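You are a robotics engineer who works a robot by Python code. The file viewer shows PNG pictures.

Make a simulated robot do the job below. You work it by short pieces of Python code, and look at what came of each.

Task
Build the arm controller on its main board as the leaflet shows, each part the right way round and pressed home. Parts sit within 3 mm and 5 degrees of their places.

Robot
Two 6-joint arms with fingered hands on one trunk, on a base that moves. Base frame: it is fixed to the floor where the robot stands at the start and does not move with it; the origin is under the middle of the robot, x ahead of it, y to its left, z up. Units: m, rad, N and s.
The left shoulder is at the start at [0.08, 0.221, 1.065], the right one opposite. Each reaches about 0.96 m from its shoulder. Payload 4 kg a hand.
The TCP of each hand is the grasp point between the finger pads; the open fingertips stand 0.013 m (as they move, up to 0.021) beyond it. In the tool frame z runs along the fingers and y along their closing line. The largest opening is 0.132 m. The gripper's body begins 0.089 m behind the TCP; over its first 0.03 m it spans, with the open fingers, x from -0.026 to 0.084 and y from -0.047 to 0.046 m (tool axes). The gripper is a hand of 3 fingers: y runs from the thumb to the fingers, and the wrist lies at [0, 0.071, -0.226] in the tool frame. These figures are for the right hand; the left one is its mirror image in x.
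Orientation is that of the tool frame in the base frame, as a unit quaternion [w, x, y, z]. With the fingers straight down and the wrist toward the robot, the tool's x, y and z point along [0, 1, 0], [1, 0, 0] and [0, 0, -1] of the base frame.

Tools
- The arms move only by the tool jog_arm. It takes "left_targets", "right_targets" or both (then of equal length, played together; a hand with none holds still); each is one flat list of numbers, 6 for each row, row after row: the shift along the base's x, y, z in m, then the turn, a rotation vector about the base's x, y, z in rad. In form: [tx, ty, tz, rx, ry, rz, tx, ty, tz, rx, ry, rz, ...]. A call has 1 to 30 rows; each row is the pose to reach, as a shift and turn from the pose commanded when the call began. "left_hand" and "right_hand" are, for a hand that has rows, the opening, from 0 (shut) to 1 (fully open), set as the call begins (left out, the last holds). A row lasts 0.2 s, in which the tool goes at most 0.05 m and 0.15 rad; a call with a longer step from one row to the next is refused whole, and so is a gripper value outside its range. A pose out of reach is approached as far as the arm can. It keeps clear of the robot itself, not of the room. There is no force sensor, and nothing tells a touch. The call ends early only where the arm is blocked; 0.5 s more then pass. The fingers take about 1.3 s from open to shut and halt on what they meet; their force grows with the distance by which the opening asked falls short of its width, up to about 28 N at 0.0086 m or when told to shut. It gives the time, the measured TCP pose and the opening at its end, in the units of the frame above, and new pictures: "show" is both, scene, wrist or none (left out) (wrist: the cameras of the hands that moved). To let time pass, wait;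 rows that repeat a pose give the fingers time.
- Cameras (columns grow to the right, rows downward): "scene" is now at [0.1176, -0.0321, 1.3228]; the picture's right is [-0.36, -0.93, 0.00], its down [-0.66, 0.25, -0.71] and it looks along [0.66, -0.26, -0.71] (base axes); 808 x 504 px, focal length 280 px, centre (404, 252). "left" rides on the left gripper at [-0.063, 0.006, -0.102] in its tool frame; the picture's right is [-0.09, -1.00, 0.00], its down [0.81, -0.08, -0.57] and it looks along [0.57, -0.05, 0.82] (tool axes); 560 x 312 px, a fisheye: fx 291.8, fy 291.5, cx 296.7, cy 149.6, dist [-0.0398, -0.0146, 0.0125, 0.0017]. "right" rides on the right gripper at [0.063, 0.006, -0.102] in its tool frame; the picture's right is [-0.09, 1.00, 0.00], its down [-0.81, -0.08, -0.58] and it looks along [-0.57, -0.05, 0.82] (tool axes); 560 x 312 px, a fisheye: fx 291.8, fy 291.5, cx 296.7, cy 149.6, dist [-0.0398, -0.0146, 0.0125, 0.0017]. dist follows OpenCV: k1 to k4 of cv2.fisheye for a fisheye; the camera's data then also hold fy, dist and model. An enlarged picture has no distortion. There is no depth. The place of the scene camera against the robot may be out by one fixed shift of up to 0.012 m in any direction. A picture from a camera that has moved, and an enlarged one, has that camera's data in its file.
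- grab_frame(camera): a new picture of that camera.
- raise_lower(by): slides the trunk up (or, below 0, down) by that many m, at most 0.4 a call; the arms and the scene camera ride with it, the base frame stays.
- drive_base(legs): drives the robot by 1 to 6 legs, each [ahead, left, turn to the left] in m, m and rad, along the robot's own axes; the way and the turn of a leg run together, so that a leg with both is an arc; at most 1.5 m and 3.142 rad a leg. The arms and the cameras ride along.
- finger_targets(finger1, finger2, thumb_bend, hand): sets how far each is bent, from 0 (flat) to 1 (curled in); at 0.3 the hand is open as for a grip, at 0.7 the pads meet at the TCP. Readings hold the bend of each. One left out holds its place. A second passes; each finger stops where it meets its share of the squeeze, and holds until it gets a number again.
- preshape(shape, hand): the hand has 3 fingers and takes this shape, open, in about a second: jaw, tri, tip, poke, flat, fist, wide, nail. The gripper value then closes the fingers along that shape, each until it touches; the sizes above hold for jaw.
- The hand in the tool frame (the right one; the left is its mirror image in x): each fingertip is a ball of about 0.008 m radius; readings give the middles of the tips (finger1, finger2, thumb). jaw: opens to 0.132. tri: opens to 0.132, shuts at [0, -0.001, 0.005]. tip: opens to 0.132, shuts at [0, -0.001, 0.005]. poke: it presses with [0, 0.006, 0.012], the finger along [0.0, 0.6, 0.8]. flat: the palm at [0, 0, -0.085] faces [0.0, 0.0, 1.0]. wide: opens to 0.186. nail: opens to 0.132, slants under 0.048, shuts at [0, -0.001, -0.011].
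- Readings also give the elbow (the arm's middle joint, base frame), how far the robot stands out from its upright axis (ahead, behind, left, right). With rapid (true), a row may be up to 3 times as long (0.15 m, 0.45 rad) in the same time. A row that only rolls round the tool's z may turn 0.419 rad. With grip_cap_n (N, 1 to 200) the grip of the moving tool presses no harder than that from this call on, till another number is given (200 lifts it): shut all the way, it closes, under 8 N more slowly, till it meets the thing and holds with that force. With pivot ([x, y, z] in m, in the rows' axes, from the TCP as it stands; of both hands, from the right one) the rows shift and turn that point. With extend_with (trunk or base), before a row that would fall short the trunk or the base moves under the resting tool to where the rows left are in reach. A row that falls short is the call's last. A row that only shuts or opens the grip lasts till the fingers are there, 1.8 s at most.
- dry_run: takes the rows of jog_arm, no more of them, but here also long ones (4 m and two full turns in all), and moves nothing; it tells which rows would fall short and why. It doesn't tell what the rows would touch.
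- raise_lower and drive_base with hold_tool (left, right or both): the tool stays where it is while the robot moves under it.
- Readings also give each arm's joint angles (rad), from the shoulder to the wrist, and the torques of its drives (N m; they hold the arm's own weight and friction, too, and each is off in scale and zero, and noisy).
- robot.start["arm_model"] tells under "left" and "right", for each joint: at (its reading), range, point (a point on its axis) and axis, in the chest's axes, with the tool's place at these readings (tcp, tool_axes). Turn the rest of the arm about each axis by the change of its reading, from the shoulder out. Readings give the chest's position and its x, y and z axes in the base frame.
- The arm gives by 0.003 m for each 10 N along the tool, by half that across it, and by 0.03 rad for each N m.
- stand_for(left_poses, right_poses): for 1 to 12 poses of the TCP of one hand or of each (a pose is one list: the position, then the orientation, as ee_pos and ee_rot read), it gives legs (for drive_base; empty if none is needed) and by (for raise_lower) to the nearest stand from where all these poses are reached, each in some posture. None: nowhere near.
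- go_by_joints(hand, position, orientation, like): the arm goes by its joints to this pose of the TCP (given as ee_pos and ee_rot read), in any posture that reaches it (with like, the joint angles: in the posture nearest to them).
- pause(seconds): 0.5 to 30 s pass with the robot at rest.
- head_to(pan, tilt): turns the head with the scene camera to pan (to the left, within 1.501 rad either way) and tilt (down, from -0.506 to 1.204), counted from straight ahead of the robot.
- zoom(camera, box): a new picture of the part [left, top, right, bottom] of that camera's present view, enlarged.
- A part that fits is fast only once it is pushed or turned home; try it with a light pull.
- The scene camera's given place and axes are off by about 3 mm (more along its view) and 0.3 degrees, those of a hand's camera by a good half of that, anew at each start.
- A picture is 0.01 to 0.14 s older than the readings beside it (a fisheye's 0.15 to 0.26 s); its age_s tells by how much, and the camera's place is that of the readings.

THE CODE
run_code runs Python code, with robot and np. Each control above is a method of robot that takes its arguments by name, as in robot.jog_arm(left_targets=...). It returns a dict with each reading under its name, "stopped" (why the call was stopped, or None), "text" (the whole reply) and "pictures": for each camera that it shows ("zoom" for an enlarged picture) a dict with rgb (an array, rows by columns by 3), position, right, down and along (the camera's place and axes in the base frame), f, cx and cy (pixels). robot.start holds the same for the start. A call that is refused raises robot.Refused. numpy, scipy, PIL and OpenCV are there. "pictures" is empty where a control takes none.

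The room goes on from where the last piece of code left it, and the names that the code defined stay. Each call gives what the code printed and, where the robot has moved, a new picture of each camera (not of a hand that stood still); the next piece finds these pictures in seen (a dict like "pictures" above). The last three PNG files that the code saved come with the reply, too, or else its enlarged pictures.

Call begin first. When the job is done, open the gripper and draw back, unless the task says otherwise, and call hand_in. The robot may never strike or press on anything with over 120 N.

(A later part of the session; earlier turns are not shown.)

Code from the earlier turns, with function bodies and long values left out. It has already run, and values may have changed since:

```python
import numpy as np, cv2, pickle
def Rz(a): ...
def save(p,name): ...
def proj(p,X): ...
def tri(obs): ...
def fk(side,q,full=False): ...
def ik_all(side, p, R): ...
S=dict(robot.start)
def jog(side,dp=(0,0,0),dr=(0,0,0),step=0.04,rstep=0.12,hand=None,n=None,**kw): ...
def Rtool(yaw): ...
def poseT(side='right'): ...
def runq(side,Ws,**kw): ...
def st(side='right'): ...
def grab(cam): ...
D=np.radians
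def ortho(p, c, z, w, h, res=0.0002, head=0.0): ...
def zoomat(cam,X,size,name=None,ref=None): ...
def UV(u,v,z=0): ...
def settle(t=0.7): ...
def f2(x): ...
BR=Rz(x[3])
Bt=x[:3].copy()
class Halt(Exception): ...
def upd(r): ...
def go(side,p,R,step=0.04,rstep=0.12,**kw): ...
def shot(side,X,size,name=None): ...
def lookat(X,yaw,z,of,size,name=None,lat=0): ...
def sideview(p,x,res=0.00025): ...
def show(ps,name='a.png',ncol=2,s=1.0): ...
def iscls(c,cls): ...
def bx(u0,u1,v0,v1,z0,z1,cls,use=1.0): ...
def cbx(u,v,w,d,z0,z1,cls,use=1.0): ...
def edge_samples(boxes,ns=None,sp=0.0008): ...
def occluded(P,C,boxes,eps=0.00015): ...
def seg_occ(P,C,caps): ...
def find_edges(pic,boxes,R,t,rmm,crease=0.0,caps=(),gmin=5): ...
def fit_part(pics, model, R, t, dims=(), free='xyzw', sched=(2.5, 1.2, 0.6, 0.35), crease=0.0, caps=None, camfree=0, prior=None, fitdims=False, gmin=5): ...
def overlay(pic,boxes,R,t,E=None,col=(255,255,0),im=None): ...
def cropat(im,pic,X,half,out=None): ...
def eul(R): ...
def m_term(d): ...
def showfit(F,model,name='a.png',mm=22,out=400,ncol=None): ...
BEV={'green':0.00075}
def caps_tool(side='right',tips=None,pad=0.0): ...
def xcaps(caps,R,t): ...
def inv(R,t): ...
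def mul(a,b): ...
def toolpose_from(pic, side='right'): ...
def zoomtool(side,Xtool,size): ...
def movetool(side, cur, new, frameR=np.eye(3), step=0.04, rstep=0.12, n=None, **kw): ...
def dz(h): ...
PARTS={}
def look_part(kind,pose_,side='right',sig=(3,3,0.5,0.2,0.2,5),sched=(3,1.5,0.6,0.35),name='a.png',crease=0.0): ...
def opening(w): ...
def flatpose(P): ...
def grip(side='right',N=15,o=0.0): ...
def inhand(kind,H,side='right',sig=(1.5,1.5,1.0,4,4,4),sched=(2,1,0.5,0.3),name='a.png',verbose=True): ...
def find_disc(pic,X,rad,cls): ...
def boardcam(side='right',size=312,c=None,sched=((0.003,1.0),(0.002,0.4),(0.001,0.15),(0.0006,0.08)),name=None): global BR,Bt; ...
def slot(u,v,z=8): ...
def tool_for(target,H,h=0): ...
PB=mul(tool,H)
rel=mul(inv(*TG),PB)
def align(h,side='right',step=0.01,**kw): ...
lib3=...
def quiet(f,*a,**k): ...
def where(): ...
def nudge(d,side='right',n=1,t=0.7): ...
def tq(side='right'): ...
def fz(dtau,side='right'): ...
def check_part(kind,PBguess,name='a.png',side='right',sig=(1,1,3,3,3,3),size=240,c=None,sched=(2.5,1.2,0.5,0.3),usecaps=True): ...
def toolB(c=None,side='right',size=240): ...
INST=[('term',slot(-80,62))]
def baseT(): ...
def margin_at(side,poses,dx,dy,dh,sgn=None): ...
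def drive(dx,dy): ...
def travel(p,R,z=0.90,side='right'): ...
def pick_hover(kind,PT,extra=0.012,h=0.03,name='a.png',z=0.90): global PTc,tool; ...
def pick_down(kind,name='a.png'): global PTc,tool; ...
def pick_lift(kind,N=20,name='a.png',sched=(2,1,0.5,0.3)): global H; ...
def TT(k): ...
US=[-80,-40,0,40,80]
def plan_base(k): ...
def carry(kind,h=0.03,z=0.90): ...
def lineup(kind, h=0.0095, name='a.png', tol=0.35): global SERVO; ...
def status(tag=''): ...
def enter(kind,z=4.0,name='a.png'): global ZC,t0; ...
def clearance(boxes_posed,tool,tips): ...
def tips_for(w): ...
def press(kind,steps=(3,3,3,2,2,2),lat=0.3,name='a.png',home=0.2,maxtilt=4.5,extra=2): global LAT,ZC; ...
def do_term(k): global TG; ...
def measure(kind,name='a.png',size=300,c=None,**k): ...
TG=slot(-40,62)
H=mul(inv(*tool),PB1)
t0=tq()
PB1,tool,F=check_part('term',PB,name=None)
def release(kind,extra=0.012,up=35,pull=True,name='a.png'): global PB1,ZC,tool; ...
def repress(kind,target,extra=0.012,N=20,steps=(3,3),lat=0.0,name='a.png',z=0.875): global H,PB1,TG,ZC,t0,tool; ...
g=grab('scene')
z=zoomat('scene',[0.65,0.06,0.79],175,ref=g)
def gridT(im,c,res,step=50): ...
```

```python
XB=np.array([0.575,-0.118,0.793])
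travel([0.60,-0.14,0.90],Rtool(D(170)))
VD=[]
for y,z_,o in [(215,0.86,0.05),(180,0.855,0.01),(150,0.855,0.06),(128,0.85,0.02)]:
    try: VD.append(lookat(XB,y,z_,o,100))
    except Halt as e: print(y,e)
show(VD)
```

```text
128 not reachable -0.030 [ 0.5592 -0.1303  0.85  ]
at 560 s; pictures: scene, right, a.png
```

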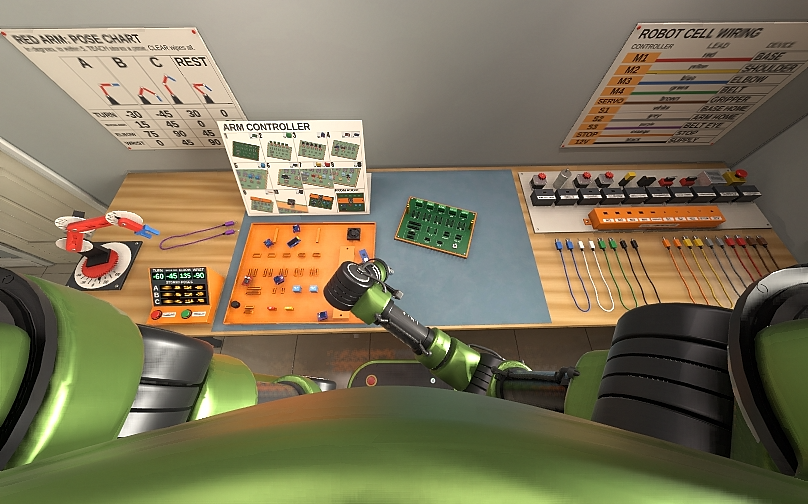

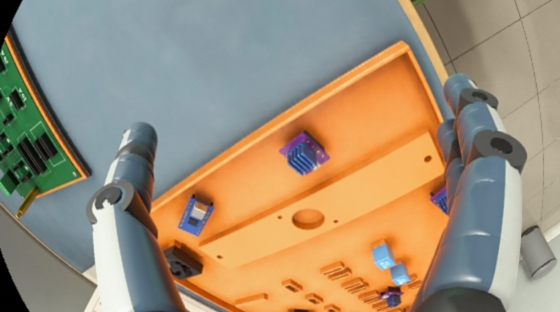

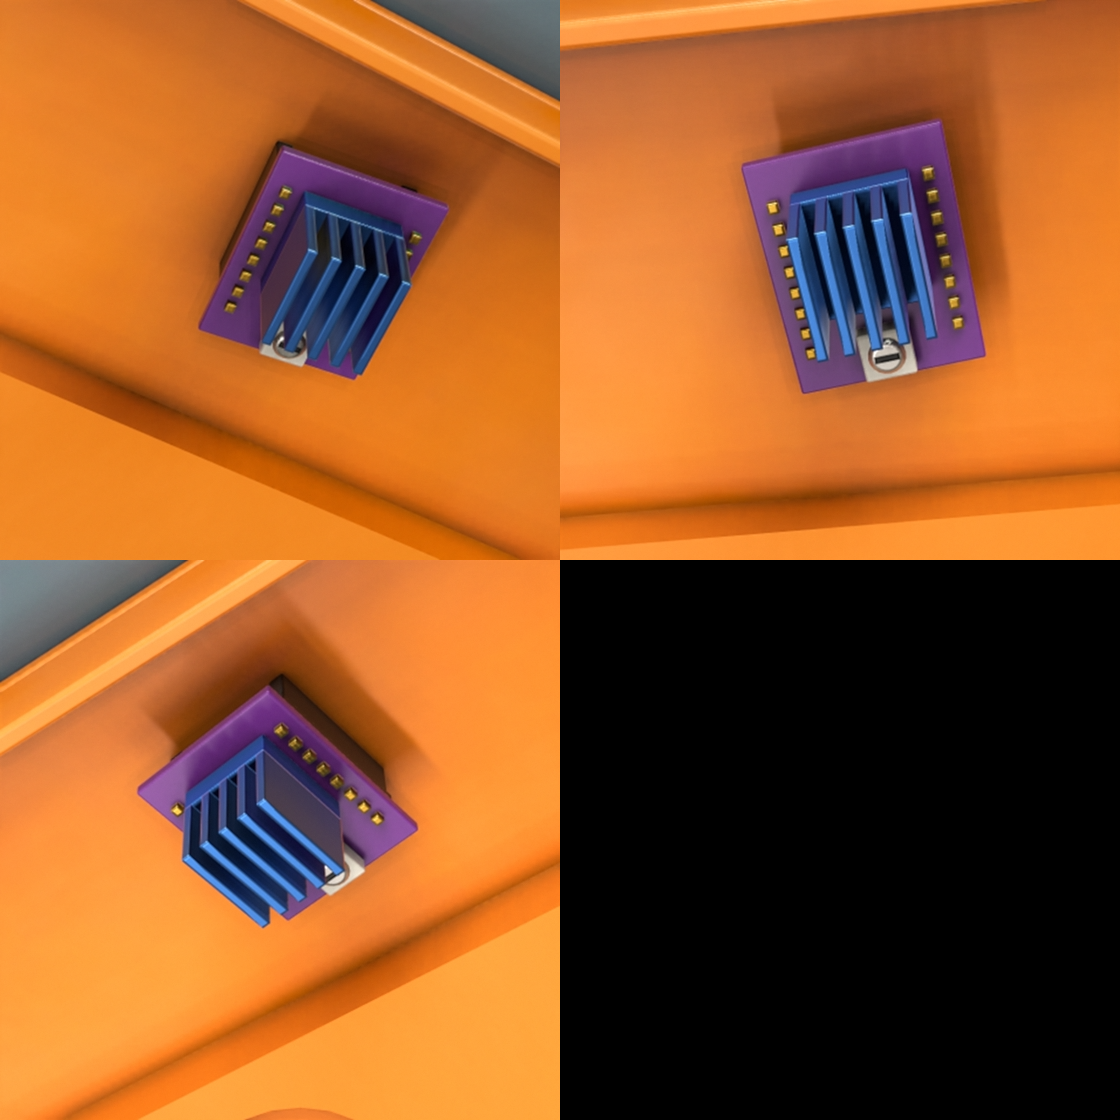

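```python
def tri3(V,*uv): 
    X,e=tri([(p,*a) for p,a in zip(V,uv) if a is not None]); return X
pc=np.array([tri3(VD,(282,149),(183,166),(138,232)),tri3(VD,(448,207),(383,124),(272,129)),tri3(VD,(357,379),(426,356),(418,269)),tri3(VD,(199,328),(243,393),None)])
hs=np.array([tri3(VD,(309,249),(227,239),(183,298)),tri3(VD,(411,284),(354,212),(264,237)),tri3(VD,(362,376),(377,336),(344,310)),tri3(VD,(264,344),(257,361),(265,367))])
c=pc.mean(0); dv=(pc[0]+pc[1]-pc[2]-pc[3]); Rb=Rz(np.arctan2(dv[1],dv[0])); print(c,eul(Rb))
loc=lambda X:((np.array(X)-c)@Rb*1e3).round(1)
print(loc(pc),loc(hs))
print('trimmer',loc([tri3(VD,(260,353),(305,382),None),tri3(VD,(303,367),(358,372),(336,335))]))
print('pins',loc([tri3(VD,(286,191),(213,207),(177,250)),tri3(VD,(231,307),(251,354),None),tri3(VD,(415,238),(368,174),(281,170)),tri3(VD,None,(398,323),(378,259))]))
print('plug',loc([tri3(VD,(278,141),None,(170,196)),tri3(VD,(419,190),None,(283,113))]))
```

```text
[ 0.5714 -0.1209  0.7929] [-82.2665   0.       0.    ]
[[ 14.1  11.1   0.2]
 [ 13.8 -11.1  -0.1]
 [-13.5 -11.    1.1]
 [-14.4  11.   -1.3]] [[10.2  6.5 13.9]
 [10.2 -6.5 14.1]
 [-3.6 -6.4 14.7]
 [-3.8  6.4 14.4]]
trimmer [[-13.    3.    2.1]
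 [ -9.1  -1.8   9.7]]
pins [[ 9.5  8.8  1.5]
 [-9.   8.7 -0. ]
 [ 9.4 -8.6  1.6]
 [-6.9 -9.4  4.7]]
plug [[  9.6  10.1 -10.3]
 [  9.6  -9.4  -9.6]]
at 560 s; pictures: none, as the robot has not moved
```

```python
def m_drv(d): return [cbx(0,0,d[0],d[1],0,1.6,'purple'),bx(-d[2]/2,d[2]/2,d[3],d[4],1.6,d[5],'blue',0.7),cbx(-8.5,0,d[6],d[7],-d[8],0,'black',0.7),cbx(8.5,0,d[6],d[7],-d[8],0,'black',0.7),cbx(0,-10,6,6,1.6,4.6,'silver',0)]
DD=[22,28,13,-4,10,15.6,2.4,20,8]
BEV.update(purple=0.0003,blue=0.0001,black=0.0002)
F=fit_part(VD,m_drv,Rb,c-[0,0,0.0016],dims=DD,fitdims=[0,1,2,3,4,5,7,8],camfree=0.5,sched=(1.5,1.0,0.6,0.35,0.3))
print(F['t'],eul(F['R']),F['dims'],F['sd'],F['stat'],F['sh']); showfit(F,m_drv,mm=22,out=520)
```

```text
[ 0.5717 -0.1214  0.7928] [-82.4275   0.       0.    ] [22.1832 28.2018 13.0097 -4.0299  9.9808 15.0353  2.4    19.8572  9.1726] [0.293  0.5168 0.8711 0.126  0.1225 0.1557 0.0952 0.1299 0.0737 0.1778 0.3878 0.243 ] [(210, 173, 0.031), (199, 185, 0.03), (208, 182, 0.022)] [[-0.6836  0.0411 -0.1638]
 [ 0.6609  0.8903  0.0089]
 [ 0.0228 -0.9313  0.1549]]
at 560 s; pictures: a.png
```

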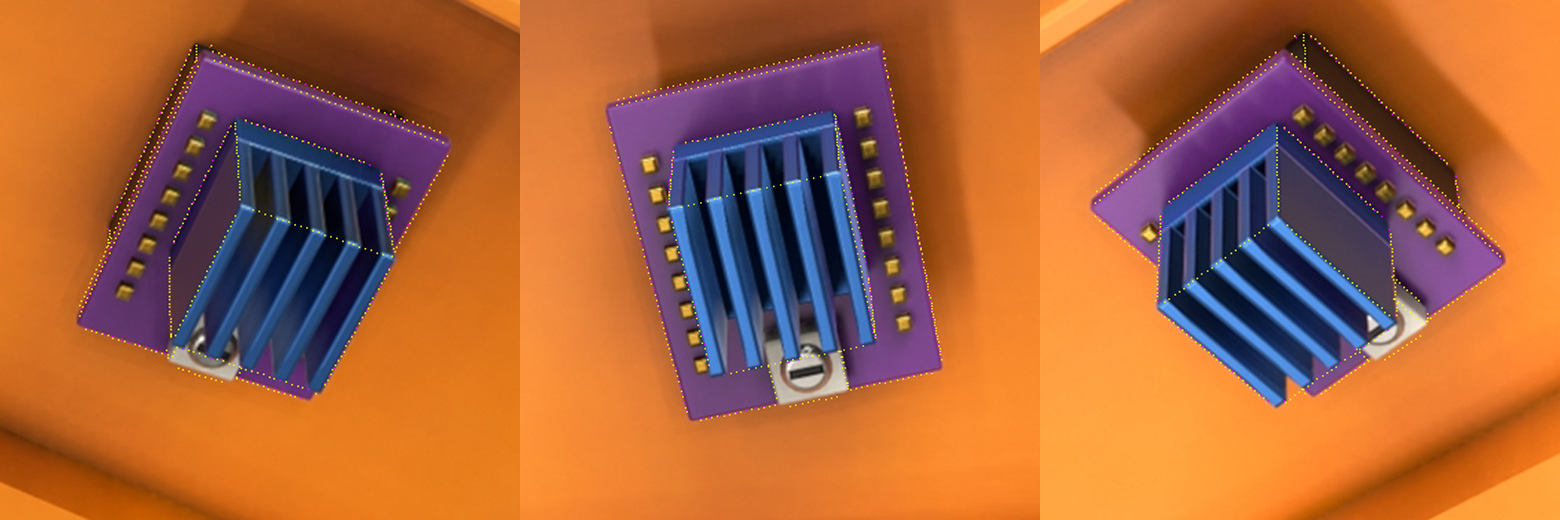

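```python
PARTS['drv']=dict(model=m_drv,dims=[22,28,13,-4,10,15.4,2.6,20,7.5],mid=0.004,size=115,width=0.013,G=(Rtool(np.pi),np.array([0.003,0,0.0105+0.0047])),mm=26)
def ik_at(side,R,p,bx,by,h):
    so=[(q,m) for q,m in ik_all(side,np.array(p)-[bx,by,h],R) if q[5]<0]
    return max(so,key=lambda a:a[1]) if so else (None,-9)
def stand_margin(poses,bx,by,h,sgn=None,side='right'):
    mm=9; ql=None
    for R,p in poses:
        q,m=ik_at(side,R,p,bx,by,h)
        if q is None: return -9
        if ql is not None and abs(q[6]-ql[6])>2.5: return -8
        if sgn and abs(q[6])>1 and np.sign(q[6])!=sgn: return -7
        ql=q; mm=min(mm,m,(q[3]-0.4)*0.5)
    return mm
def stand(poses,sgn=None,cap=0.2,ymax=0.25):
    b=baseT(); h0=S['chest position'][2]; L=[]
    for bx in [0.08,0.14,0.2]:
        for by in np.arange(-0.36,ymax+0.01,0.04):
            for h in np.arange(1.28,1.581,0.03):
                m=stand_margin(poses,bx,by,h,sgn)
                if m>0: L.append((min(m,cap)-0.1*np.hypot(bx-b[0],by-b[1])-0.1*abs(h-h0),m,bx,by,h))
    if not L: return None
    return np.array(max(L)[1:])
DRV=dict(B=(-82.4,0.5717,-0.1214),A=(-77,0.502,-0.007),C=(115,0.612,0.140),D=(-142,0.741,0.200),E=(-167,0.795,0.119))
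def PT_(a,z=0.791): return (Rz(D(a[0])),np.array([a[1],a[2],z]))
def pick_poses(kind,PT,up=0.075): G=mul(PT,PARTS[kind]['G']); return [G,(G[0],G[1]+[0,0,up/2]),(G[0],G[1]+[0,0,up])]
for k,a in DRV.items():
    ps=pick_poses('drv',PT_(a)); s=stand(ps); print(k,s,ik_at('right',*ps[0],*s[1:])[0] if s is not None else None)
for u in US:
    ps=pick_poses('drv',mul((BR,Bt),slot(u,18))); print(u,stand(ps,-1),stand(ps,1))
```

```text
B [ 0.203  0.14  -0.12   1.55 ] [-0.6926  0.311   0.      0.8394 -0.5766 -1.5705 -0.8848]
A [ 0.2014  0.14   -0.04    1.58  ] [-0.8707  0.2664  0.      0.8028 -0.5405 -1.5412 -0.7781]
C [ 0.2586  0.2    -0.16    1.37  ] [-0.9015  0.6074  0.      0.9171  0.6574 -1.2403  1.9069]
D None None
E None None
-80 [ 0.4014  0.2    -0.24    1.37  ] [0.1278 0.2    0.24   1.43  ]
-40 [ 0.4489  0.2    -0.24    1.37  ] [0.1908 0.2    0.24   1.4   ]
0 [ 0.3777  0.2    -0.24    1.37  ] [0.2111 0.2    0.24   1.37  ]
40 [ 0.3044  0.2    -0.24    1.37  ] [0.2511 0.2    0.2    1.37  ]
80 [ 0.2283  0.2    -0.24    1.37  ] [0.2033 0.2    0.12   1.4   ]
at 560 s; pictures: none, as the robot has not moved
```

```python
def best_stand2(poses,heads=(0,)):
    L=[]
    for hd in heads:
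        Rh=Rz(-D(hd))
        for bx in [0.2]:
            for by in np.arange(-0.1,0.62,0.04):
                for h in np.arange(1.3,1.581,0.02):
                    ps=[(Rh@R,Rh@(p-[bx,by,0])) for R,p in poses]; L.append((stand_margin(ps,0,0,h),hd,bx,by,h))
    return np.array(max(L))
for k in 'DE':
    ps=pick_poses('drv',PT_(DRV[k]),up=0.035)
    print(k,best_stand2(ps),best_stand2(ps,(25,)))
print(S['stands out'])
```

```text
D [0.158 0.    0.2   0.58  1.48 ] [ 0.2611 25.      0.2     0.58    1.52  ]
E [-0.0293  0.      0.2     0.5     1.42  ] [ 0.0837 25.      0.2     0.42    1.52  ]
[0.425, 0.29, 0.725, 0.318]
at 560 s; pictures: none, as the robot has not moved
```

```python
def hand_pts(p,R,w):
    L=[(0,w+0.016,0.013),(0,-w-0.016,0.013),(0.02,w+0.05,-0.04),(-0.02,w+0.05,-0.04),(0,-w-0.05,-0.04),(0.09,0.03,-0.09),(0.09,-0.03,-0.09),(0.09,0,-0.14),(-0.04,0,-0.1),(0,0.13,-0.226),(0.06,0.071,-0.226),(-0.06,0.071,-0.226),(0,0,0.03)]
    return np.array(L)@R.T+p
def scene_margin(P,zmin):
    m=P[:,2]-zmin; lim=np.where((P[:,1]>-0.15)&(P[:,1]<0.33),0.86+(P[:,2]-0.785)*0.577,1.05)
    return min(m.min(),(np.minimum(lim,1.05)-P[:,0]).min()-0.015)
def path_margin(qs,stands,zmin=0.853):
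    w=S['right_grip_width']/2; mm=9
    for (qa,sa),(qb,sb) in zip(list(zip(qs,stands))[:-1],list(zip(qs,stands))[1:]):
        for t in np.linspace(0,1,30):
            p,R=fk('right',np.array(qa)+(np.array(qb)-qa)*t); s=np.array(sa)+(np.array(sb)-sa)*t
            mm=min(mm,scene_margin(hand_pts(p+s,R,w),zmin))
    return mm
def trunk(by):
    r=upd(robot.raise_lower(by=float(by)))
    if r['stopped']: raise Halt('trunk')
def transit(P,s,via=()):
    s0=np.r_[baseT()[:2],S['chest position'][2]]; s=np.array(s,float); q0=np.array(S['right_joint angles'])
    qt,m=ik_at('right',P[0],P[1],*s)
    if m<0.03: raise Halt('no ik %s'%m)
    via=[np.array(v) for v in via]; top=max(s0[2],s[2]); a=np.r_[s0[:2],top]; b=np.r_[s[:2],top]; nv=len(via)
    opts={'arm first':path_margin([q0,q0]+via+[qt,qt,qt],[s0,a]+[a]*nv+[a,b,s]),'drive first':path_margin([q0,q0,q0]+via+[qt,qt],[s0,a,b]+[b]*nv+[b,s])}
    k=max(opts,key=opts.get); print(opts)
    if opts[k]<0: raise Halt('path unsafe')
    if s[2]-s0[2]>0.012: trunk(s[2]-s0[2])
    def dr():
        if np.linalg.norm(s[:2]-s0[:2])>0.015: drive(*(s[:2]-s0[:2]))
    if k=='drive first': dr()
    if not runq('right',via+[qt]): raise Halt('arm stopped')
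    if k=='arm first': dr()
    if s0[2]-s[2]>0.012: trunk(s[2]-s0[2])
    st()
p,R=poseT(); go('right',[p[0],p[1],0.90],R); jog('right',hand=opening(0.026))
PT=PT_(DRV['B']); ps=pick_poses('drv',PT,up=0.085); s=stand(ps); print(s)
transit(ps[-1],s[1:])
F=pick_hover('drv',PT,z=0.88)
```

```text
[ 0.2077  0.08   -0.08    1.52  ]
{'arm first': np.float64(0.008189078370371972), 'drive first': np.float64(0.008189078370371972)}
base [ 0.0797 -0.0782  0.    ]
right T [ 0.5775 -0.1258  0.8886] yaw 97.87 tilt 0.36 q [-0.545, 0.26, 0.0, 1.272, -0.651, -1.803, -1.23] w 0.0264 t 570.2
part T [ 0.5719 -0.122   0.7919] [-82.5661  -0.073    0.0335] [(210, 140, 0.094)] | tool-grasp in part frame mm [-2.38 -2.01 30.07] deg [-0.1   0.22  0.22]
at 573 s; pictures: scene, right, left, a.png
```

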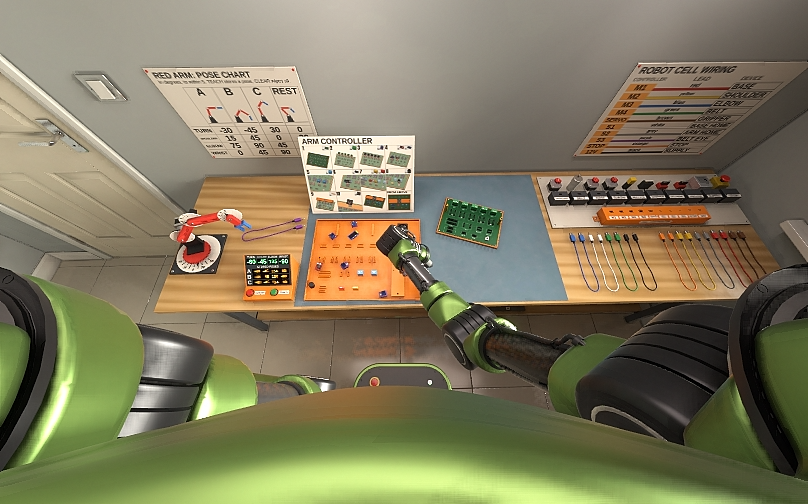

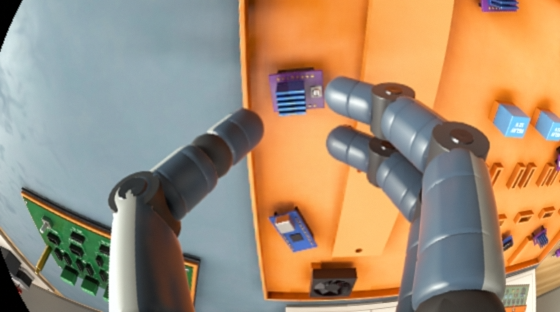

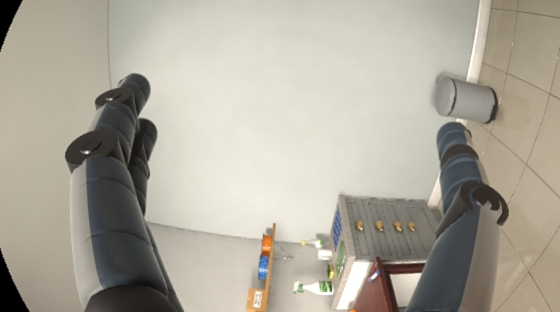

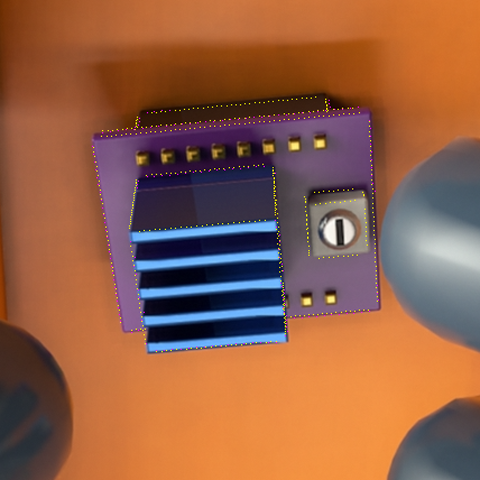

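```python
VD.append(F['pics'][0])
def m_drv(d): return [cbx(0,0,d[0],d[1],0,d[9],'purple'),bx(-d[2]/2,d[2]/2,d[3],d[4],d[9],d[5],'blue',0.7),cbx(-8.5,0,d[6],d[7],-d[8],0,'black',0.7),cbx(8.5,0,d[6],d[7],-d[8],0,'black',0.7),cbx(0,-10,6,6,d[9],d[9]+3,'silver',0)]
_iscls=iscls
def iscls(c,cls):
    if cls=='blue':
        r,g,b=c[...,0],c[...,1],c[...,2]; return (b>r*1.15+2)&(b>g*1.2)
    return _iscls(c,cls)
for w in [2.4,3.0]:
    F=fit_part(VD,m_drv,Rz(D(-82.5)),np.array([0.5719,-0.122,0.7915]),dims=[22,28,13,-4,10,15.6,w,20,8,1.8],fitdims=[0,1,2,3,4,5,7,8,9],camfree=0.5,sched=(1.2,0.8,0.5,0.35,0.3),crease=0.3)
    print(F['t'],eul(F['R']),F['dims'],F['sd'].round(2),F['stat'])
showfit(F,m_drv,mm=22,out=400)
```

```text
[ 0.5717 -0.1216  0.7931] [-82.4445   0.       0.    ] [22.2075 28.2382 12.9409 -3.9547  9.93   14.939   2.4    19.8615  9.2649  1.4526] [0.26 0.34 0.64 0.1  0.1  0.12 0.07 0.07 0.06 0.14 0.25 0.2  0.11] [(319, 259, 0.045), (239, 212, 0.034), (319, 280, 0.037), (273, 208, 0.034)]
[ 0.5717 -0.1215  0.7929] [-82.405   0.      0.   ] [22.2539 28.2847 12.9691 -3.976   9.9411 14.9327  3.     20.2997  8.4821  1.4455] [0.26 0.35 0.64 0.1  0.1  0.12 0.07 0.07 0.06 0.14 0.2  0.19 0.11] [(320, 265, 0.033), (239, 212, 0.032), (321, 276, 0.038), (273, 212, 0.028)]
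at 573 s; pictures: a.png
```

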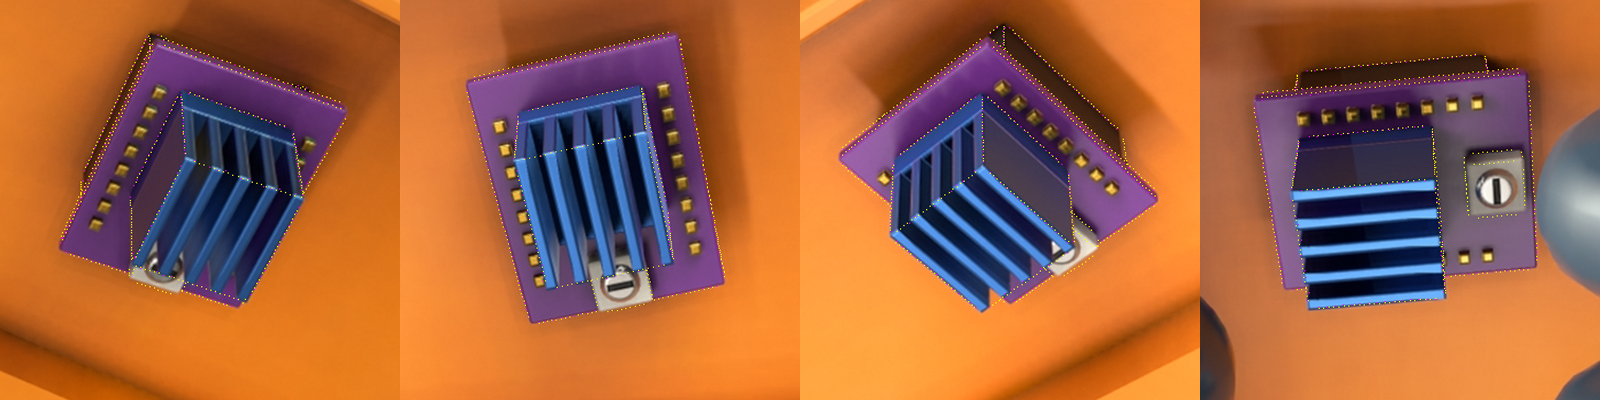

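```python
BEV['purple']=0.00015
PARTS['drv'].update(dims=[22.1,28.1,13,-4,10,15,3,20.3,8.3,1.6],crease=0.3,width=0.014,G=(Rtool(np.pi),np.array([0.0025,0,0.0108+0.0047])))
V=F['pics']; wv=shot('right',[0.58,-0.14,0.79],130); V=V[:3]+[wv]
rows_=[]
for zz in [0.790,0.793,0.796,0.799]:
    rows_.append(np.vstack([ortho(p,[0.575,-0.143],zz,0.03,0.008,0.0001) for p in V]))
save(np.hstack(rows_),'a.png')
```

```text
at 573 s; pictures: a.png
```

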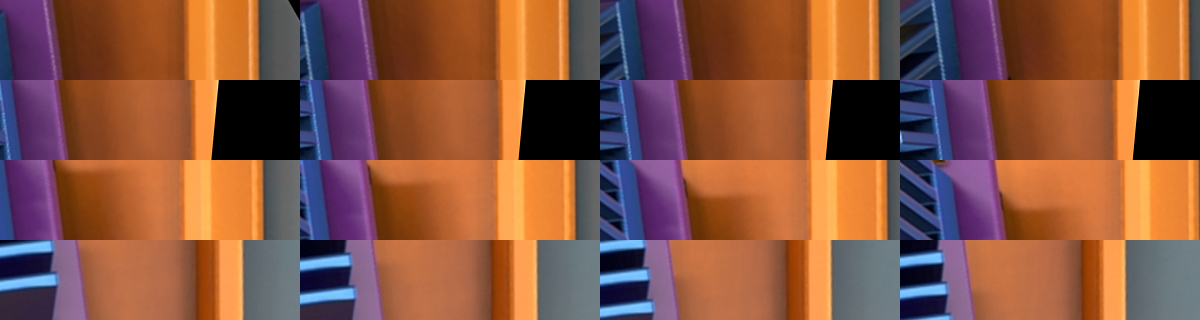

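```python
jog('right',hand=opening(0.021)); settle()
PTc,tool,F=look_part('drv',(Rz(D(-82.4)),np.array([0.5717,-0.1216,0.7925])),name=None)
pick_down('drv','b.png')
H=mul(inv(*tool),flatpose(PTc)); print(H[1]*1e3); grip(N=6); settle(1.0); H,F=inhand('drv',H,sig=(2,3,1,4,4,4)); print(S['right_fingertips'])
```

```text
part T [ 0.5718 -0.1219  0.7925] [-82.4691  -0.0513  -0.0266] [(247, 208, 0.043)] | tool-grasp in part frame mm [-1.79 -1.9  29.02] deg [-0.2   0.19  0.27]
part T [ 0.573  -0.1211  0.7932] [-80.625   -0.0135  -0.0968] [(223, 135, 0.08)] | tool-grasp in part frame mm [ 1.14  0.83 -0.41] deg [-2.05  0.26  0.34]
part T [ 0.5718 -0.1216  0.7932] [-78.5312  -0.0432  -0.0781] [(228, 146, 0.053)] | tool-grasp in part frame mm [-0.13  0.78 -1.67] deg [-4.12  0.26  0.22]
[ 0.9998  2.2455 13.8355]
grip w 0.0137 [[0.0125, 0.0153, 0.0055], [-0.012, 0.0148, 0.0067], [-0.0004, -0.0166, 0.0041]]
in hand mm [ 1.37  0.21 14.43] rot(tool axes) [ 4.94  0.67 -1.31] sd [0.14 0.08 0.32 0.36 0.35 0.34] [(205, 172, 0.037)]
[[0.0123, 0.0157, 0.0054], [-0.012, 0.0148, 0.0067], [-0.0004, -0.0166, 0.0041]]
at 582 s; pictures: scene, right, b.png, a.png
```

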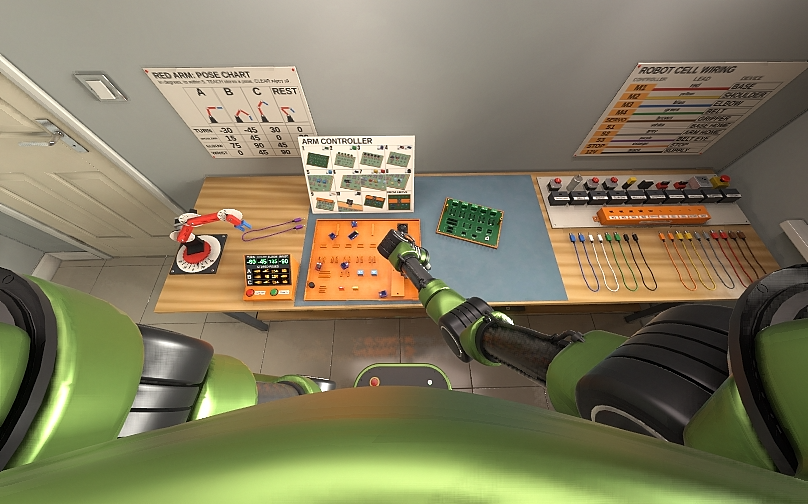

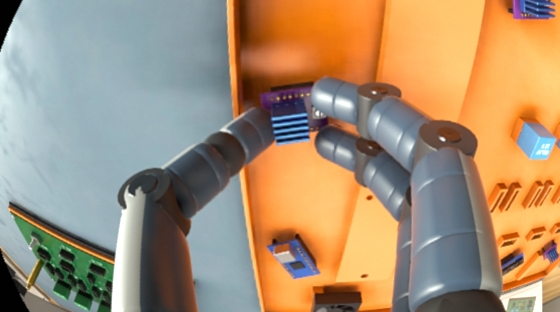

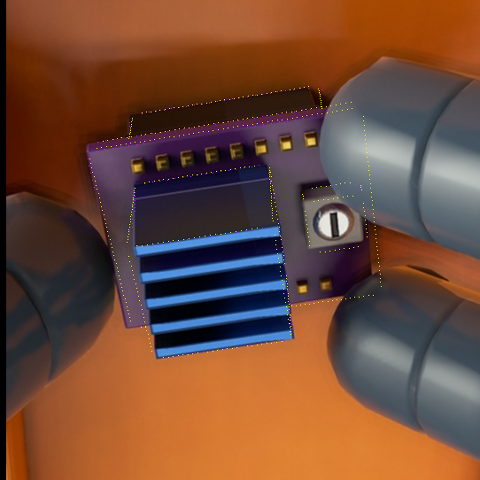

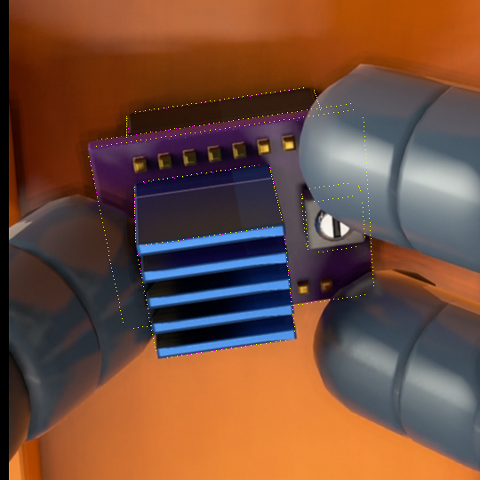

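```python
jog('right',hand=opening(0.022)); settle(0.5); jog('right',[0,0,0.006]); settle()
PARTS['drv']['G']=(Rtool(np.pi),np.array([0.0035,0,0.0125+0.0047]))
PTc,tool,F=look_part('drv',(Rz(D(-80)),np.array([0.5718,-0.1216,0.7927])),name=None)
G=mul(flatpose(PTc),PARTS['drv']['G']); movetool('right',tool,G); settle()
PTc,tool,F=look_part('drv',flatpose(PTc),name=None,sig=(2,2,0.5,0.2,0.2,3),sched=(2,1,0.5,0.3))
H=mul(inv(*tool),flatpose(PTc)); print(H[1]*1e3); grip(N=6); settle(1.0); H,F=inhand('drv',H,sig=(2,3,1,4,4,4)); print(S['right_fingertips'])
```

```text
part T [ 0.5719 -0.1237  0.793 ] [-81.6022   0.0124  -0.0671] [(252, 215, 0.044)] | tool-grasp in part frame mm [-3.31  0.39  3.9 ] deg [-1.05  0.21  0.18]
part T [ 0.5703 -0.1229  0.7924] [-81.5241   0.0626  -0.0944] [(228, 183, 0.038)] | tool-grasp in part frame mm [ 0.22  0.93 -0.17] deg [-0.04 -0.31  0.08]
[ 0.9572  3.8144 17.0122]
grip w 0.0077 [[0.0118, 0.0116, 0.0066], [-0.0125, 0.0076, 0.0054], [0.0001, -0.0133, 0.0034]]
in hand mm [ 0.57  3.47 17.41] rot(tool axes) [ 0.83 -0.53 -8.27] sd [0.18 0.09 0.37 0.68 0.44 0.51] [(166, 122, 0.059)]
[[0.0118, 0.0116, 0.0066], [-0.0125, 0.0076, 0.0054], [0.0001, -0.0133, 0.0034]]
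at 589 s; pictures: scene, right, a.png
```

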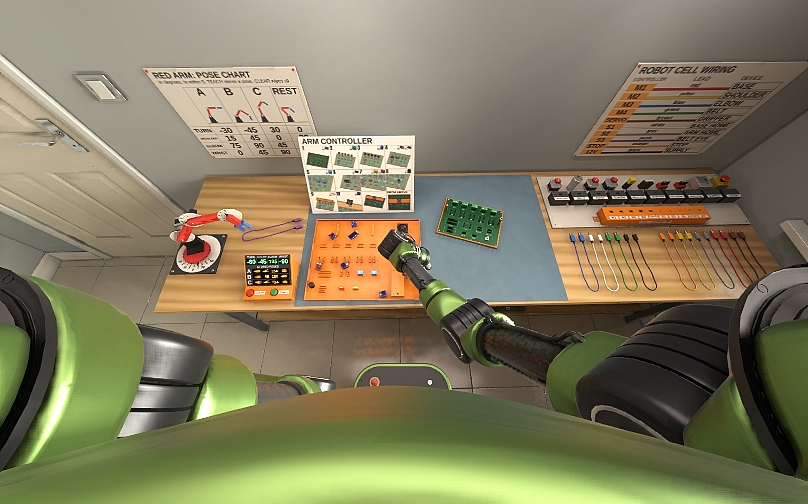

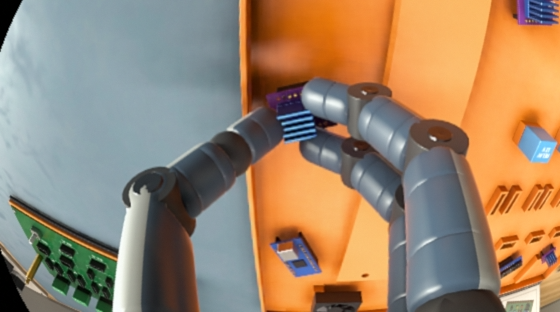

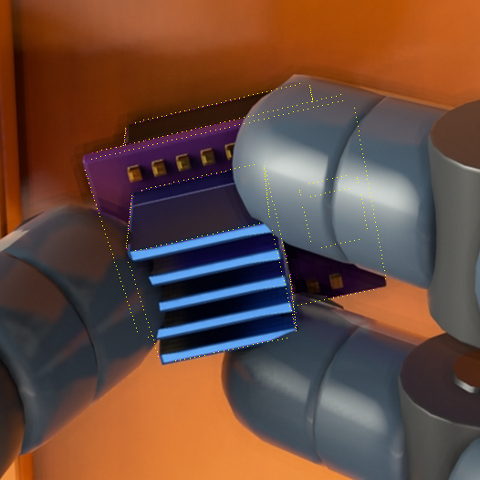

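```python
jog('right',[0,0,0.012],step=0.003); settle(1.0); H,F=inhand('drv',H,name=None); print(S['right_fingertips'])
for i in range(2):
    settle(4.0); H,F=inhand('drv',H); print(S['right_fingertips'])
```

```text
in hand mm [ 0.65  3.44 17.75] rot(tool axes) [ 0.36  0.43 -9.42] sd [0.17 0.08 0.35 0.83 0.49 0.54] [(168, 112, 0.04)]
[[0.0118, 0.0116, 0.0066], [-0.0126, 0.0086, 0.0051], [0.0003, -0.0135, 0.0027]]
in hand mm [ 0.58  3.4  17.97] rot(tool axes) [ 0.1   0.41 -9.52] sd [0.21 0.09 0.45 0.78 0.63 0.57] [(163, 92, 0.035)]
[[0.012, 0.0114, 0.0052], [-0.0126, 0.0086, 0.0051], [0.0004, -0.0129, 0.0043]]
in hand mm [ 0.67  3.35 17.85] rot(tool axes) [ -1.34   0.9  -10.48] sd [0.18 0.09 0.37 0.83 0.49 0.6 ] [(163, 106, 0.036)]
[[0.012, 0.0114, 0.0052], [-0.0126, 0.0086, 0.0051], [0.0004, -0.0129, 0.0043]]
at 600 s; pictures: scene, right, a.png
```

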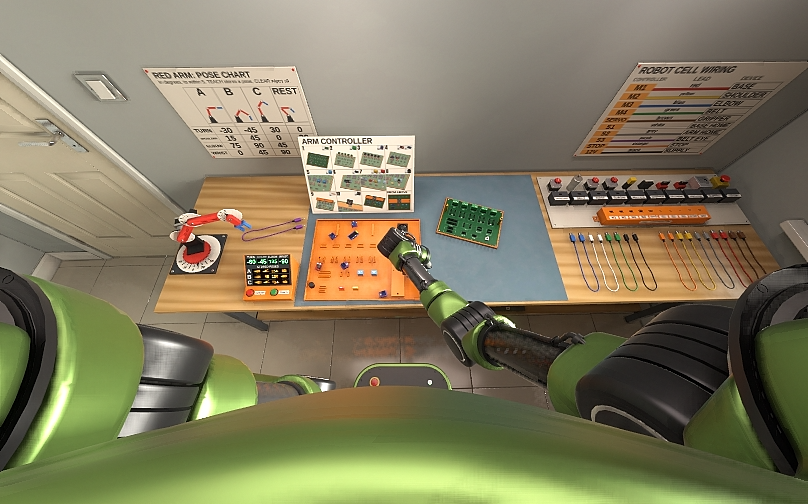

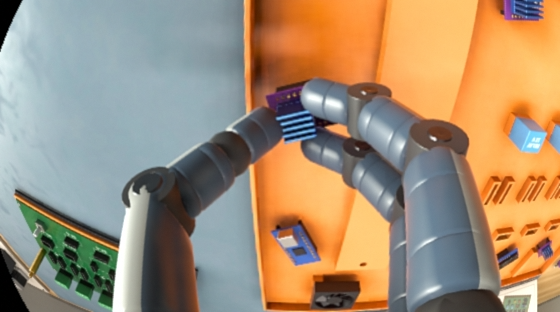

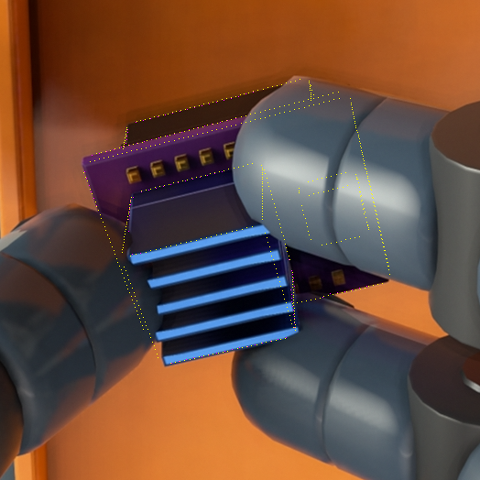

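```python
_find_disc=find_disc
def find_gold(pic,X,rad):
    uv=proj(pic,X); r=rad*pic['f']/((X-pic['position'])@pic['along']); im=pic['rgb'].astype(np.float32); H_,W_=im.shape[:2]
    for it in range(3):
        x0,y0=int(uv[0]-2.2*r),int(uv[1]-2.2*r); n=int(4.4*r)+2
        if x0<0 or y0<0 or x0+n>W_ or y0+n>H_: return None
        c=im[y0:y0+n,x0:x0+n]; yy,xx=np.mgrid[y0:y0+n,x0:x0+n]
        m=((c[...,1]>c[...,2]*1.15+2)&(c[...,0]>c[...,2]*1.3)&(c[...,1]>0.55*c[...,0])&(c[...,0]>c[...,1])&(np.hypot(xx-uv[0],yy-uv[1])<1.9*r)).astype(np.uint8)
        nl,lab,stt,cen=cv2.connectedComponentsWithStats(m)
        if nl<2: return None
        k=1+stt[1:,4].argmax(); cnt=cv2.findContours((lab==k).astype(np.uint8),cv2.RETR_EXTERNAL,cv2.CHAIN_APPROX_NONE)[0][0]; M=cv2.moments(cv2.convexHull(cnt))
        if M['m00']<1.2*r*r: return None
        uv=np.array([x0+M['m10']/M['m00'],y0+M['m01']/M['m00']])
    return uv if M['m00']<7*r*r else None
def find_disc(pic,X,rad,cls): return find_gold(pic,X,rad) if rad<0.001 else _find_disc(pic,X,rad,cls)
_iscls2=iscls
def iscls(c,cls):
    if cls=='fin':
        r,g,b=c[...,0],c[...,1],c[...,2]; return (b>r*1.4)&(b>g*1.15)&(b>70)
    return _iscls2(c,cls)
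def m_drv(d): return [cbx(0,0,d[0],d[1],0,d[9],'purple'),bx(-d[2]/2,d[2]/2,d[3],d[4],d[9],d[5]-0.03,'blue',0.4),cbx(-8.5,0,d[6],d[7],-d[8],0,'black',0.7),cbx(8.5,0,d[6],d[7],-d[8],0,'black',0.7),cbx(0,-10,6,6,d[9],d[9]+3,'silver',0)]+[bx(k*(d[2]-d[10])/4-d[10]/2,k*(d[2]-d[10])/4+d[10]/2,d[3],d[4],d[5]-0.02,d[5],'fin',1.0) for k in(-2,-1,0,1,2)]
F=fit_part(VD,m_drv,Rz(D(-82.4)),np.array([0.5717,-0.1215,0.7929]),dims=[22.1,28.1,13,-4,10,15,3,20.3,8.3,1.6,1.0],fitdims=[0,1,2,3,4,5,7,8,10],camfree=0.5,sched=(0.8,0.4,0.3,0.25),crease=0.0)
print(F['t'],eul(F['R']),F['dims'],F['sd'].round(2),F['stat'])
for u in(8.5,-8.5):
  for v in np.arange(-8.89,9,2.54)[::2]:
    X=F['R']@UV(u,v,2.2)+F['t']; ob=[]
    for p in F['pics']:
        if occluded(UV(u,v,2.6)[None],F['R'].T@(p['position']-F['t']),m_drv(F['dims']))[0]: continue
        q=find_gold(p,X,0.0006)
        if q is not None: ob.append((p,*q))
    if len(ob)>2: Y,e=tri(ob); print(u,round(v,2),(F['R'].T@(Y-F['t'])*1e3).round(2),(np.array(e)*1e3).round(2))
FD=F
```

```text
[ 0.5717 -0.1215  0.7928] [-82.3698   0.       0.    ] [22.1103 28.1239 12.9373 -3.9509  9.9614 15.0456  3.     20.2649  8.3533  1.6     1.0785] [0.26 0.35 0.65 0.1  0.1  0.12 0.06 0.09 0.07 0.09 0.22 0.19 0.03] [(361, 332, 0.04), (349, 336, 0.075), (360, 334, 0.033), (372, 347, 0.041)]
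8.5 -8.89 [-8.72 -8.6   2.28] [0.04 0.05 0.02]
8.5 -3.81 [-3.63 -8.61  2.28] [0.03 0.04 0.01]
8.5 1.27 [ 1.49 -8.61  2.28] [0.01 0.01 0.01]
8.5 6.35 [ 6.61 -8.64  2.34] [0.02 0.01 0.01]
-8.5 -8.89 [-8.71  8.68  2.51] [0.01 0.02 0.01]
at 600 s; pictures: none, as the robot has not moved
```

```python
lib3=lib3.replace("                q=find_disc(p,R@Xd+t,rad,None)","""                if rad<0.001:
                    if rmm>1.1 or occluded((Xd+[0,0,0.0003])[None],R.T@(p['position']-t),boxes,-0.0004)[0] and occluded((Xd+[0,0,0.0003])[None],R.T@(p['position']-t),boxes[1:2],-0.0008)[0]: continue
                    if caps and seg_occ((R@Xd+t)[None],p['position'],[(a,b,r+0.0012) for a,b,r in caps[i]])[0]: continue
                q=find_disc(p,R@Xd+t,rad,None)""").replace("o.append(e/0.05*dw","o.append(e/(0.05 if len(DS)<5 else 0.09)*dw")
_keep=(iscls,); exec(lib3); iscls=_keep[0]; open('lib3.py','w').write(lib3)
m_drv.discs=[(UV(u,-8.72+2.555*k,2.3),0.0006) for u in(8.62,-8.62) for k in range(8)]
PARTS['drv'].update(dims=[22.1,28.1,12.95,-3.95,9.96,15.05,3,20.3,8.3,1.6,1.08],crease=0.0)
for i in range(2): H,F=inhand('drv',H,name='a.png')
p,R=poseT(); jog('right',[0,0,0.06],step=0.02)
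TG=slot(-80,18); Tt=mul((BR,Bt),tool_for(TG,H,0.08)); ps=[mul((BR,Bt),tool_for(TG,H,h)) for h in(0,0.04,0.08)]; s=stand(ps,-1); print(s)
transit(Tt,s[1:]); settle(); H,F=inhand('drv',H,name=None)
```

```text
in hand mm [ 0.73  3.39 17.71] rot(tool axes) [ -1.3    0.78 -10.6 ] sd [0.19 0.09 0.38 0.79 0.54 0.59] [(127, 97, 0.037)]
in hand mm [ 0.76  3.4  17.66] rot(tool axes) [ -1.37   0.77 -10.65] sd [0.19 0.09 0.38 0.8  0.54 0.59] [(127, 97, 0.037)]
[ 0.2578  0.2    -0.08    1.49  ]
{'arm first': np.float64(-0.00010482365726927068), 'drive first': np.float64(-0.00010482365726927068)}
Traceback (most recent call last):
  File "code85", line 12, in <module>
    transit(Tt,s[1:]); settle(); H,F=inhand('drv',H,name=None)
    ~~~~~~~^^^^^^^^^^
  File "code78", line 25, in transit
    if opts[k]<0: raise Halt('path unsafe')
                  ^^^^^^^^^^^^^^^^^^^^^^^^^
Halt: path unsafe
at 601 s; pictures: scene, right, a.png
```

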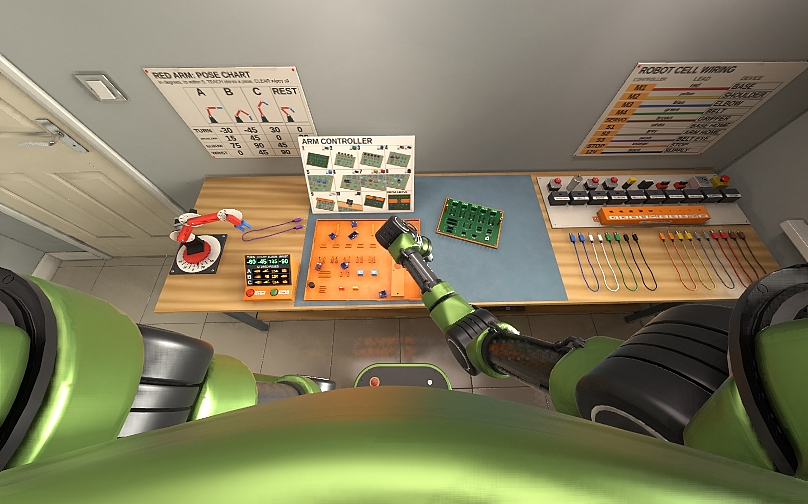

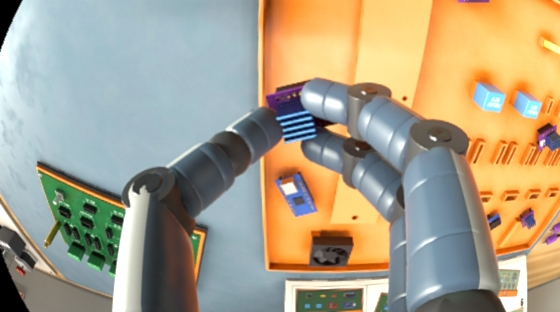

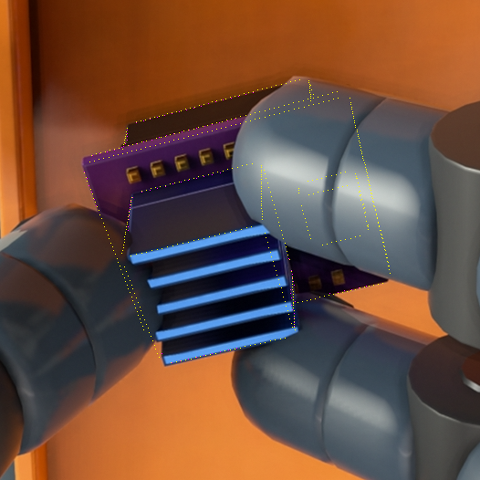

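```python
PARTS['drv']['model']=m_drv
jog('right',[0,0,0.012]); settle(); H,F=inhand('drv',H,name='b.png')
Tt=mul((BR,Bt),tool_for(TG,H,0.08)); s=np.array([0,0.2,-0.16,1.40]); print(stand_margin(ps,*s[1:]))
transit(Tt,s[1:]); settle(); H,F=inhand('drv',H,name=None)
carry('drv',h=0.035,z=0.86); measure('drv')
```

```text
in hand mm [ 0.99  3.36 17.02] rot(tool axes) [ 0.32  0.29 -9.51] sd [0.13 0.06 0.27 0.66 0.26 0.33] [(278, 248, 0.062)]
0.4083915159282922
{'arm first': np.float64(0.011255115011430838), 'drive first': np.float64(0.011255115011430838)}
base [ 0.2017 -0.1659 -0.003 ]
right T [ 0.8577 -0.289   0.8988] yaw 153.42 tilt 0.34 q [-0.239, 0.415, 0.0, 1.419, -0.443, -1.293, -2.435] w 0.0082 t 608.5
in hand mm [ 0.9   3.38 17.25] rot(tool axes) [ 1.12 -0.03 -9.63] sd [0.13 0.06 0.26 0.64 0.24 0.33] [(277, 252, 0.055)]
board: n 354 inl 354 res 0.005 shift mm [-0.5 -0.8  0.4] rot [ 0.05  0.03 -0.14]
in hand mm [ 0.89  3.4  17.38] rot(tool axes) [  0.8    0.13 -10.05] sd [0.13 0.06 0.26 0.63 0.25 0.32] [(277, 245, 0.059)]
>> seat err (v,-u,z) mm [-0.56  0.95 35.39] plug tip [-0.62  0.95] yaw,pitch,roll [0.12 0.63 0.04] | tool z 60.68
at 611 s; pictures: scene, right, left, b.png, a.png
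```

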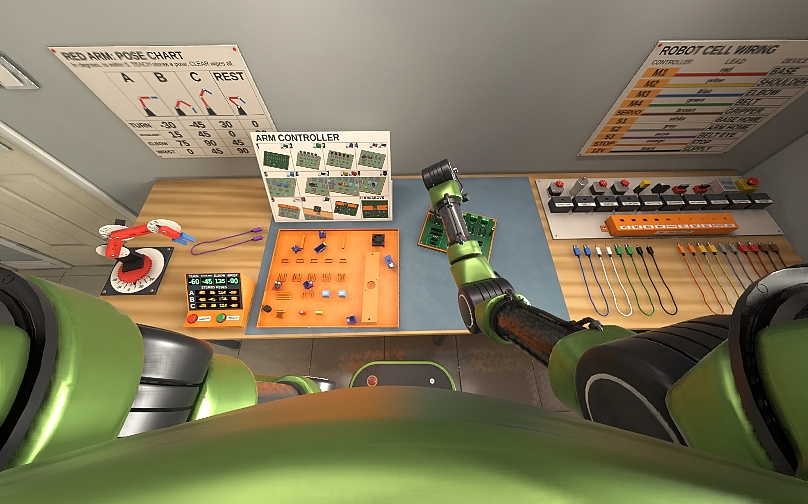

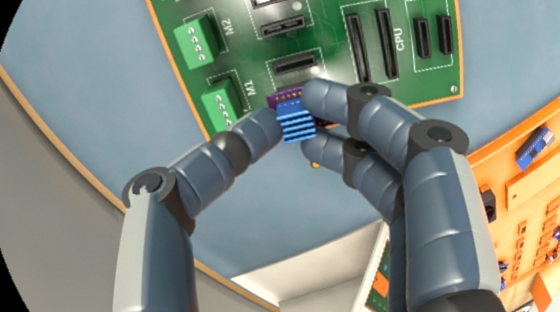

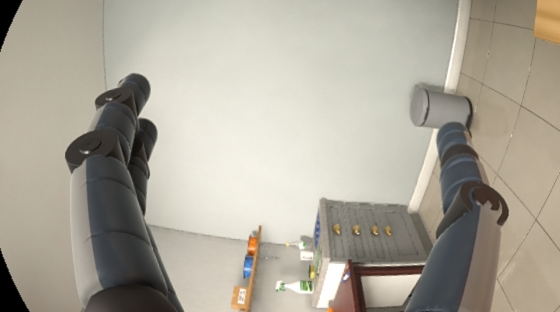

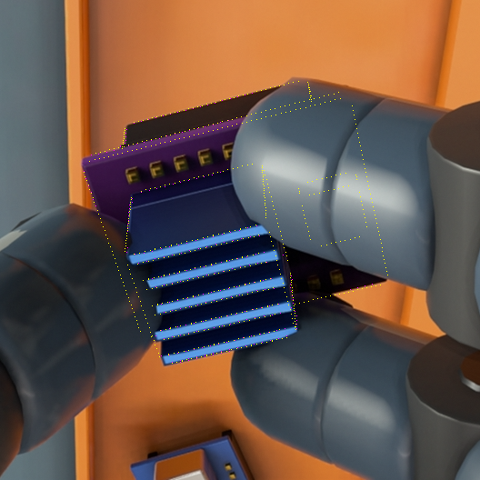

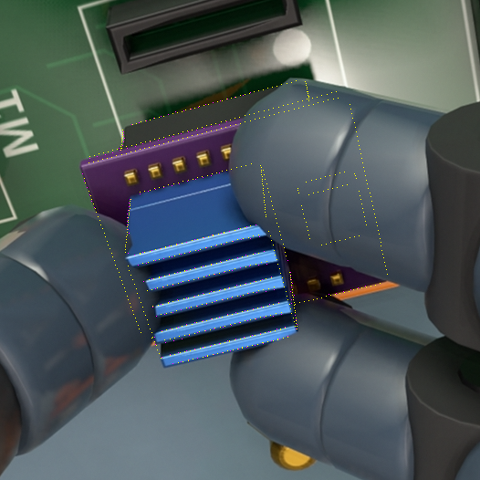

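```python
I3=(np.eye(3),np.zeros(3))
def board_obst():
    L=[('postL',I3,[cbx(-108,18,9,9,0,45,'x'),cbx(-108,18,5,5,45,52,'x')]),('postR',I3,[cbx(108,18,9,9,0,45,'x'),cbx(108,18,5,5,45,52,'x')]),('board',I3,[cbx(0,0,240,180,-5,0,'x')])]
    for k,T_ in INST: L.append((k+'%d'%round(-T_[1][1]*1e3),(T_[0],T_[1]-[0,0,0.0005]),PARTS[k]['model'](PARTS[k]['dims'])))
    return L
print([ (k,(t[1]*1e3).round()) for k,t in INST])
for h in [0.03,0.015,0.005,0.0]:
    print(h,[clearance([o],tool_for(TG,H,h),S['right_fingertips']) for o in board_obst()[:4:3]])
lineup('drv',h=0.011)
```

```text
[('term', array([62., 80.,  8.])), ('term', array([62., 40.,  8.])), ('term', array([62.,  0.,  8.])), ('term', array([ 62., -40.,   8.])), ('term', array([ 62., -80.,   8.]))]
0.03 [(np.float64(2.5), 'postL', 3), (np.float64(25.7), 'term-80', 6)]
0.015 [(np.float64(0.6), 'postL', 3), (np.float64(14.6), 'term-80', 6)]
0.005 [(np.float64(0.6), 'postL', 3), (np.float64(7.4), 'term-80', 6)]
0.0 [(np.float64(0.6), 'postL', 3), (np.float64(3.8), 'term-80', 6)]
board: n 350 inl 350 res 0.006 shift mm [-0.5 -0.8  0.4] rot [ 0.05  0.03 -0.13]
in hand mm [ 0.92  3.41 17.31] rot(tool axes) [  0.69   0.11 -10.07] sd [0.13 0.06 0.26 0.62 0.25 0.32] [(277, 250, 0.06)]
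>> seat err (v,-u,z) mm [-0.57  0.92 35.46] plug tip [-0.65  0.93] yaw,pitch,roll [0.14 0.73 0.06] | tool z 60.68
  at [ 0.82 -0.02 13.29] ypr [-0.13 -0.24  0.26]
  at [-0.57  0.57 10.98] ypr [-0.08 -0.04  0.24]
aim centre [-0.19  0.19 10.99]
at 615 s; pictures: scene, right, a.png
```

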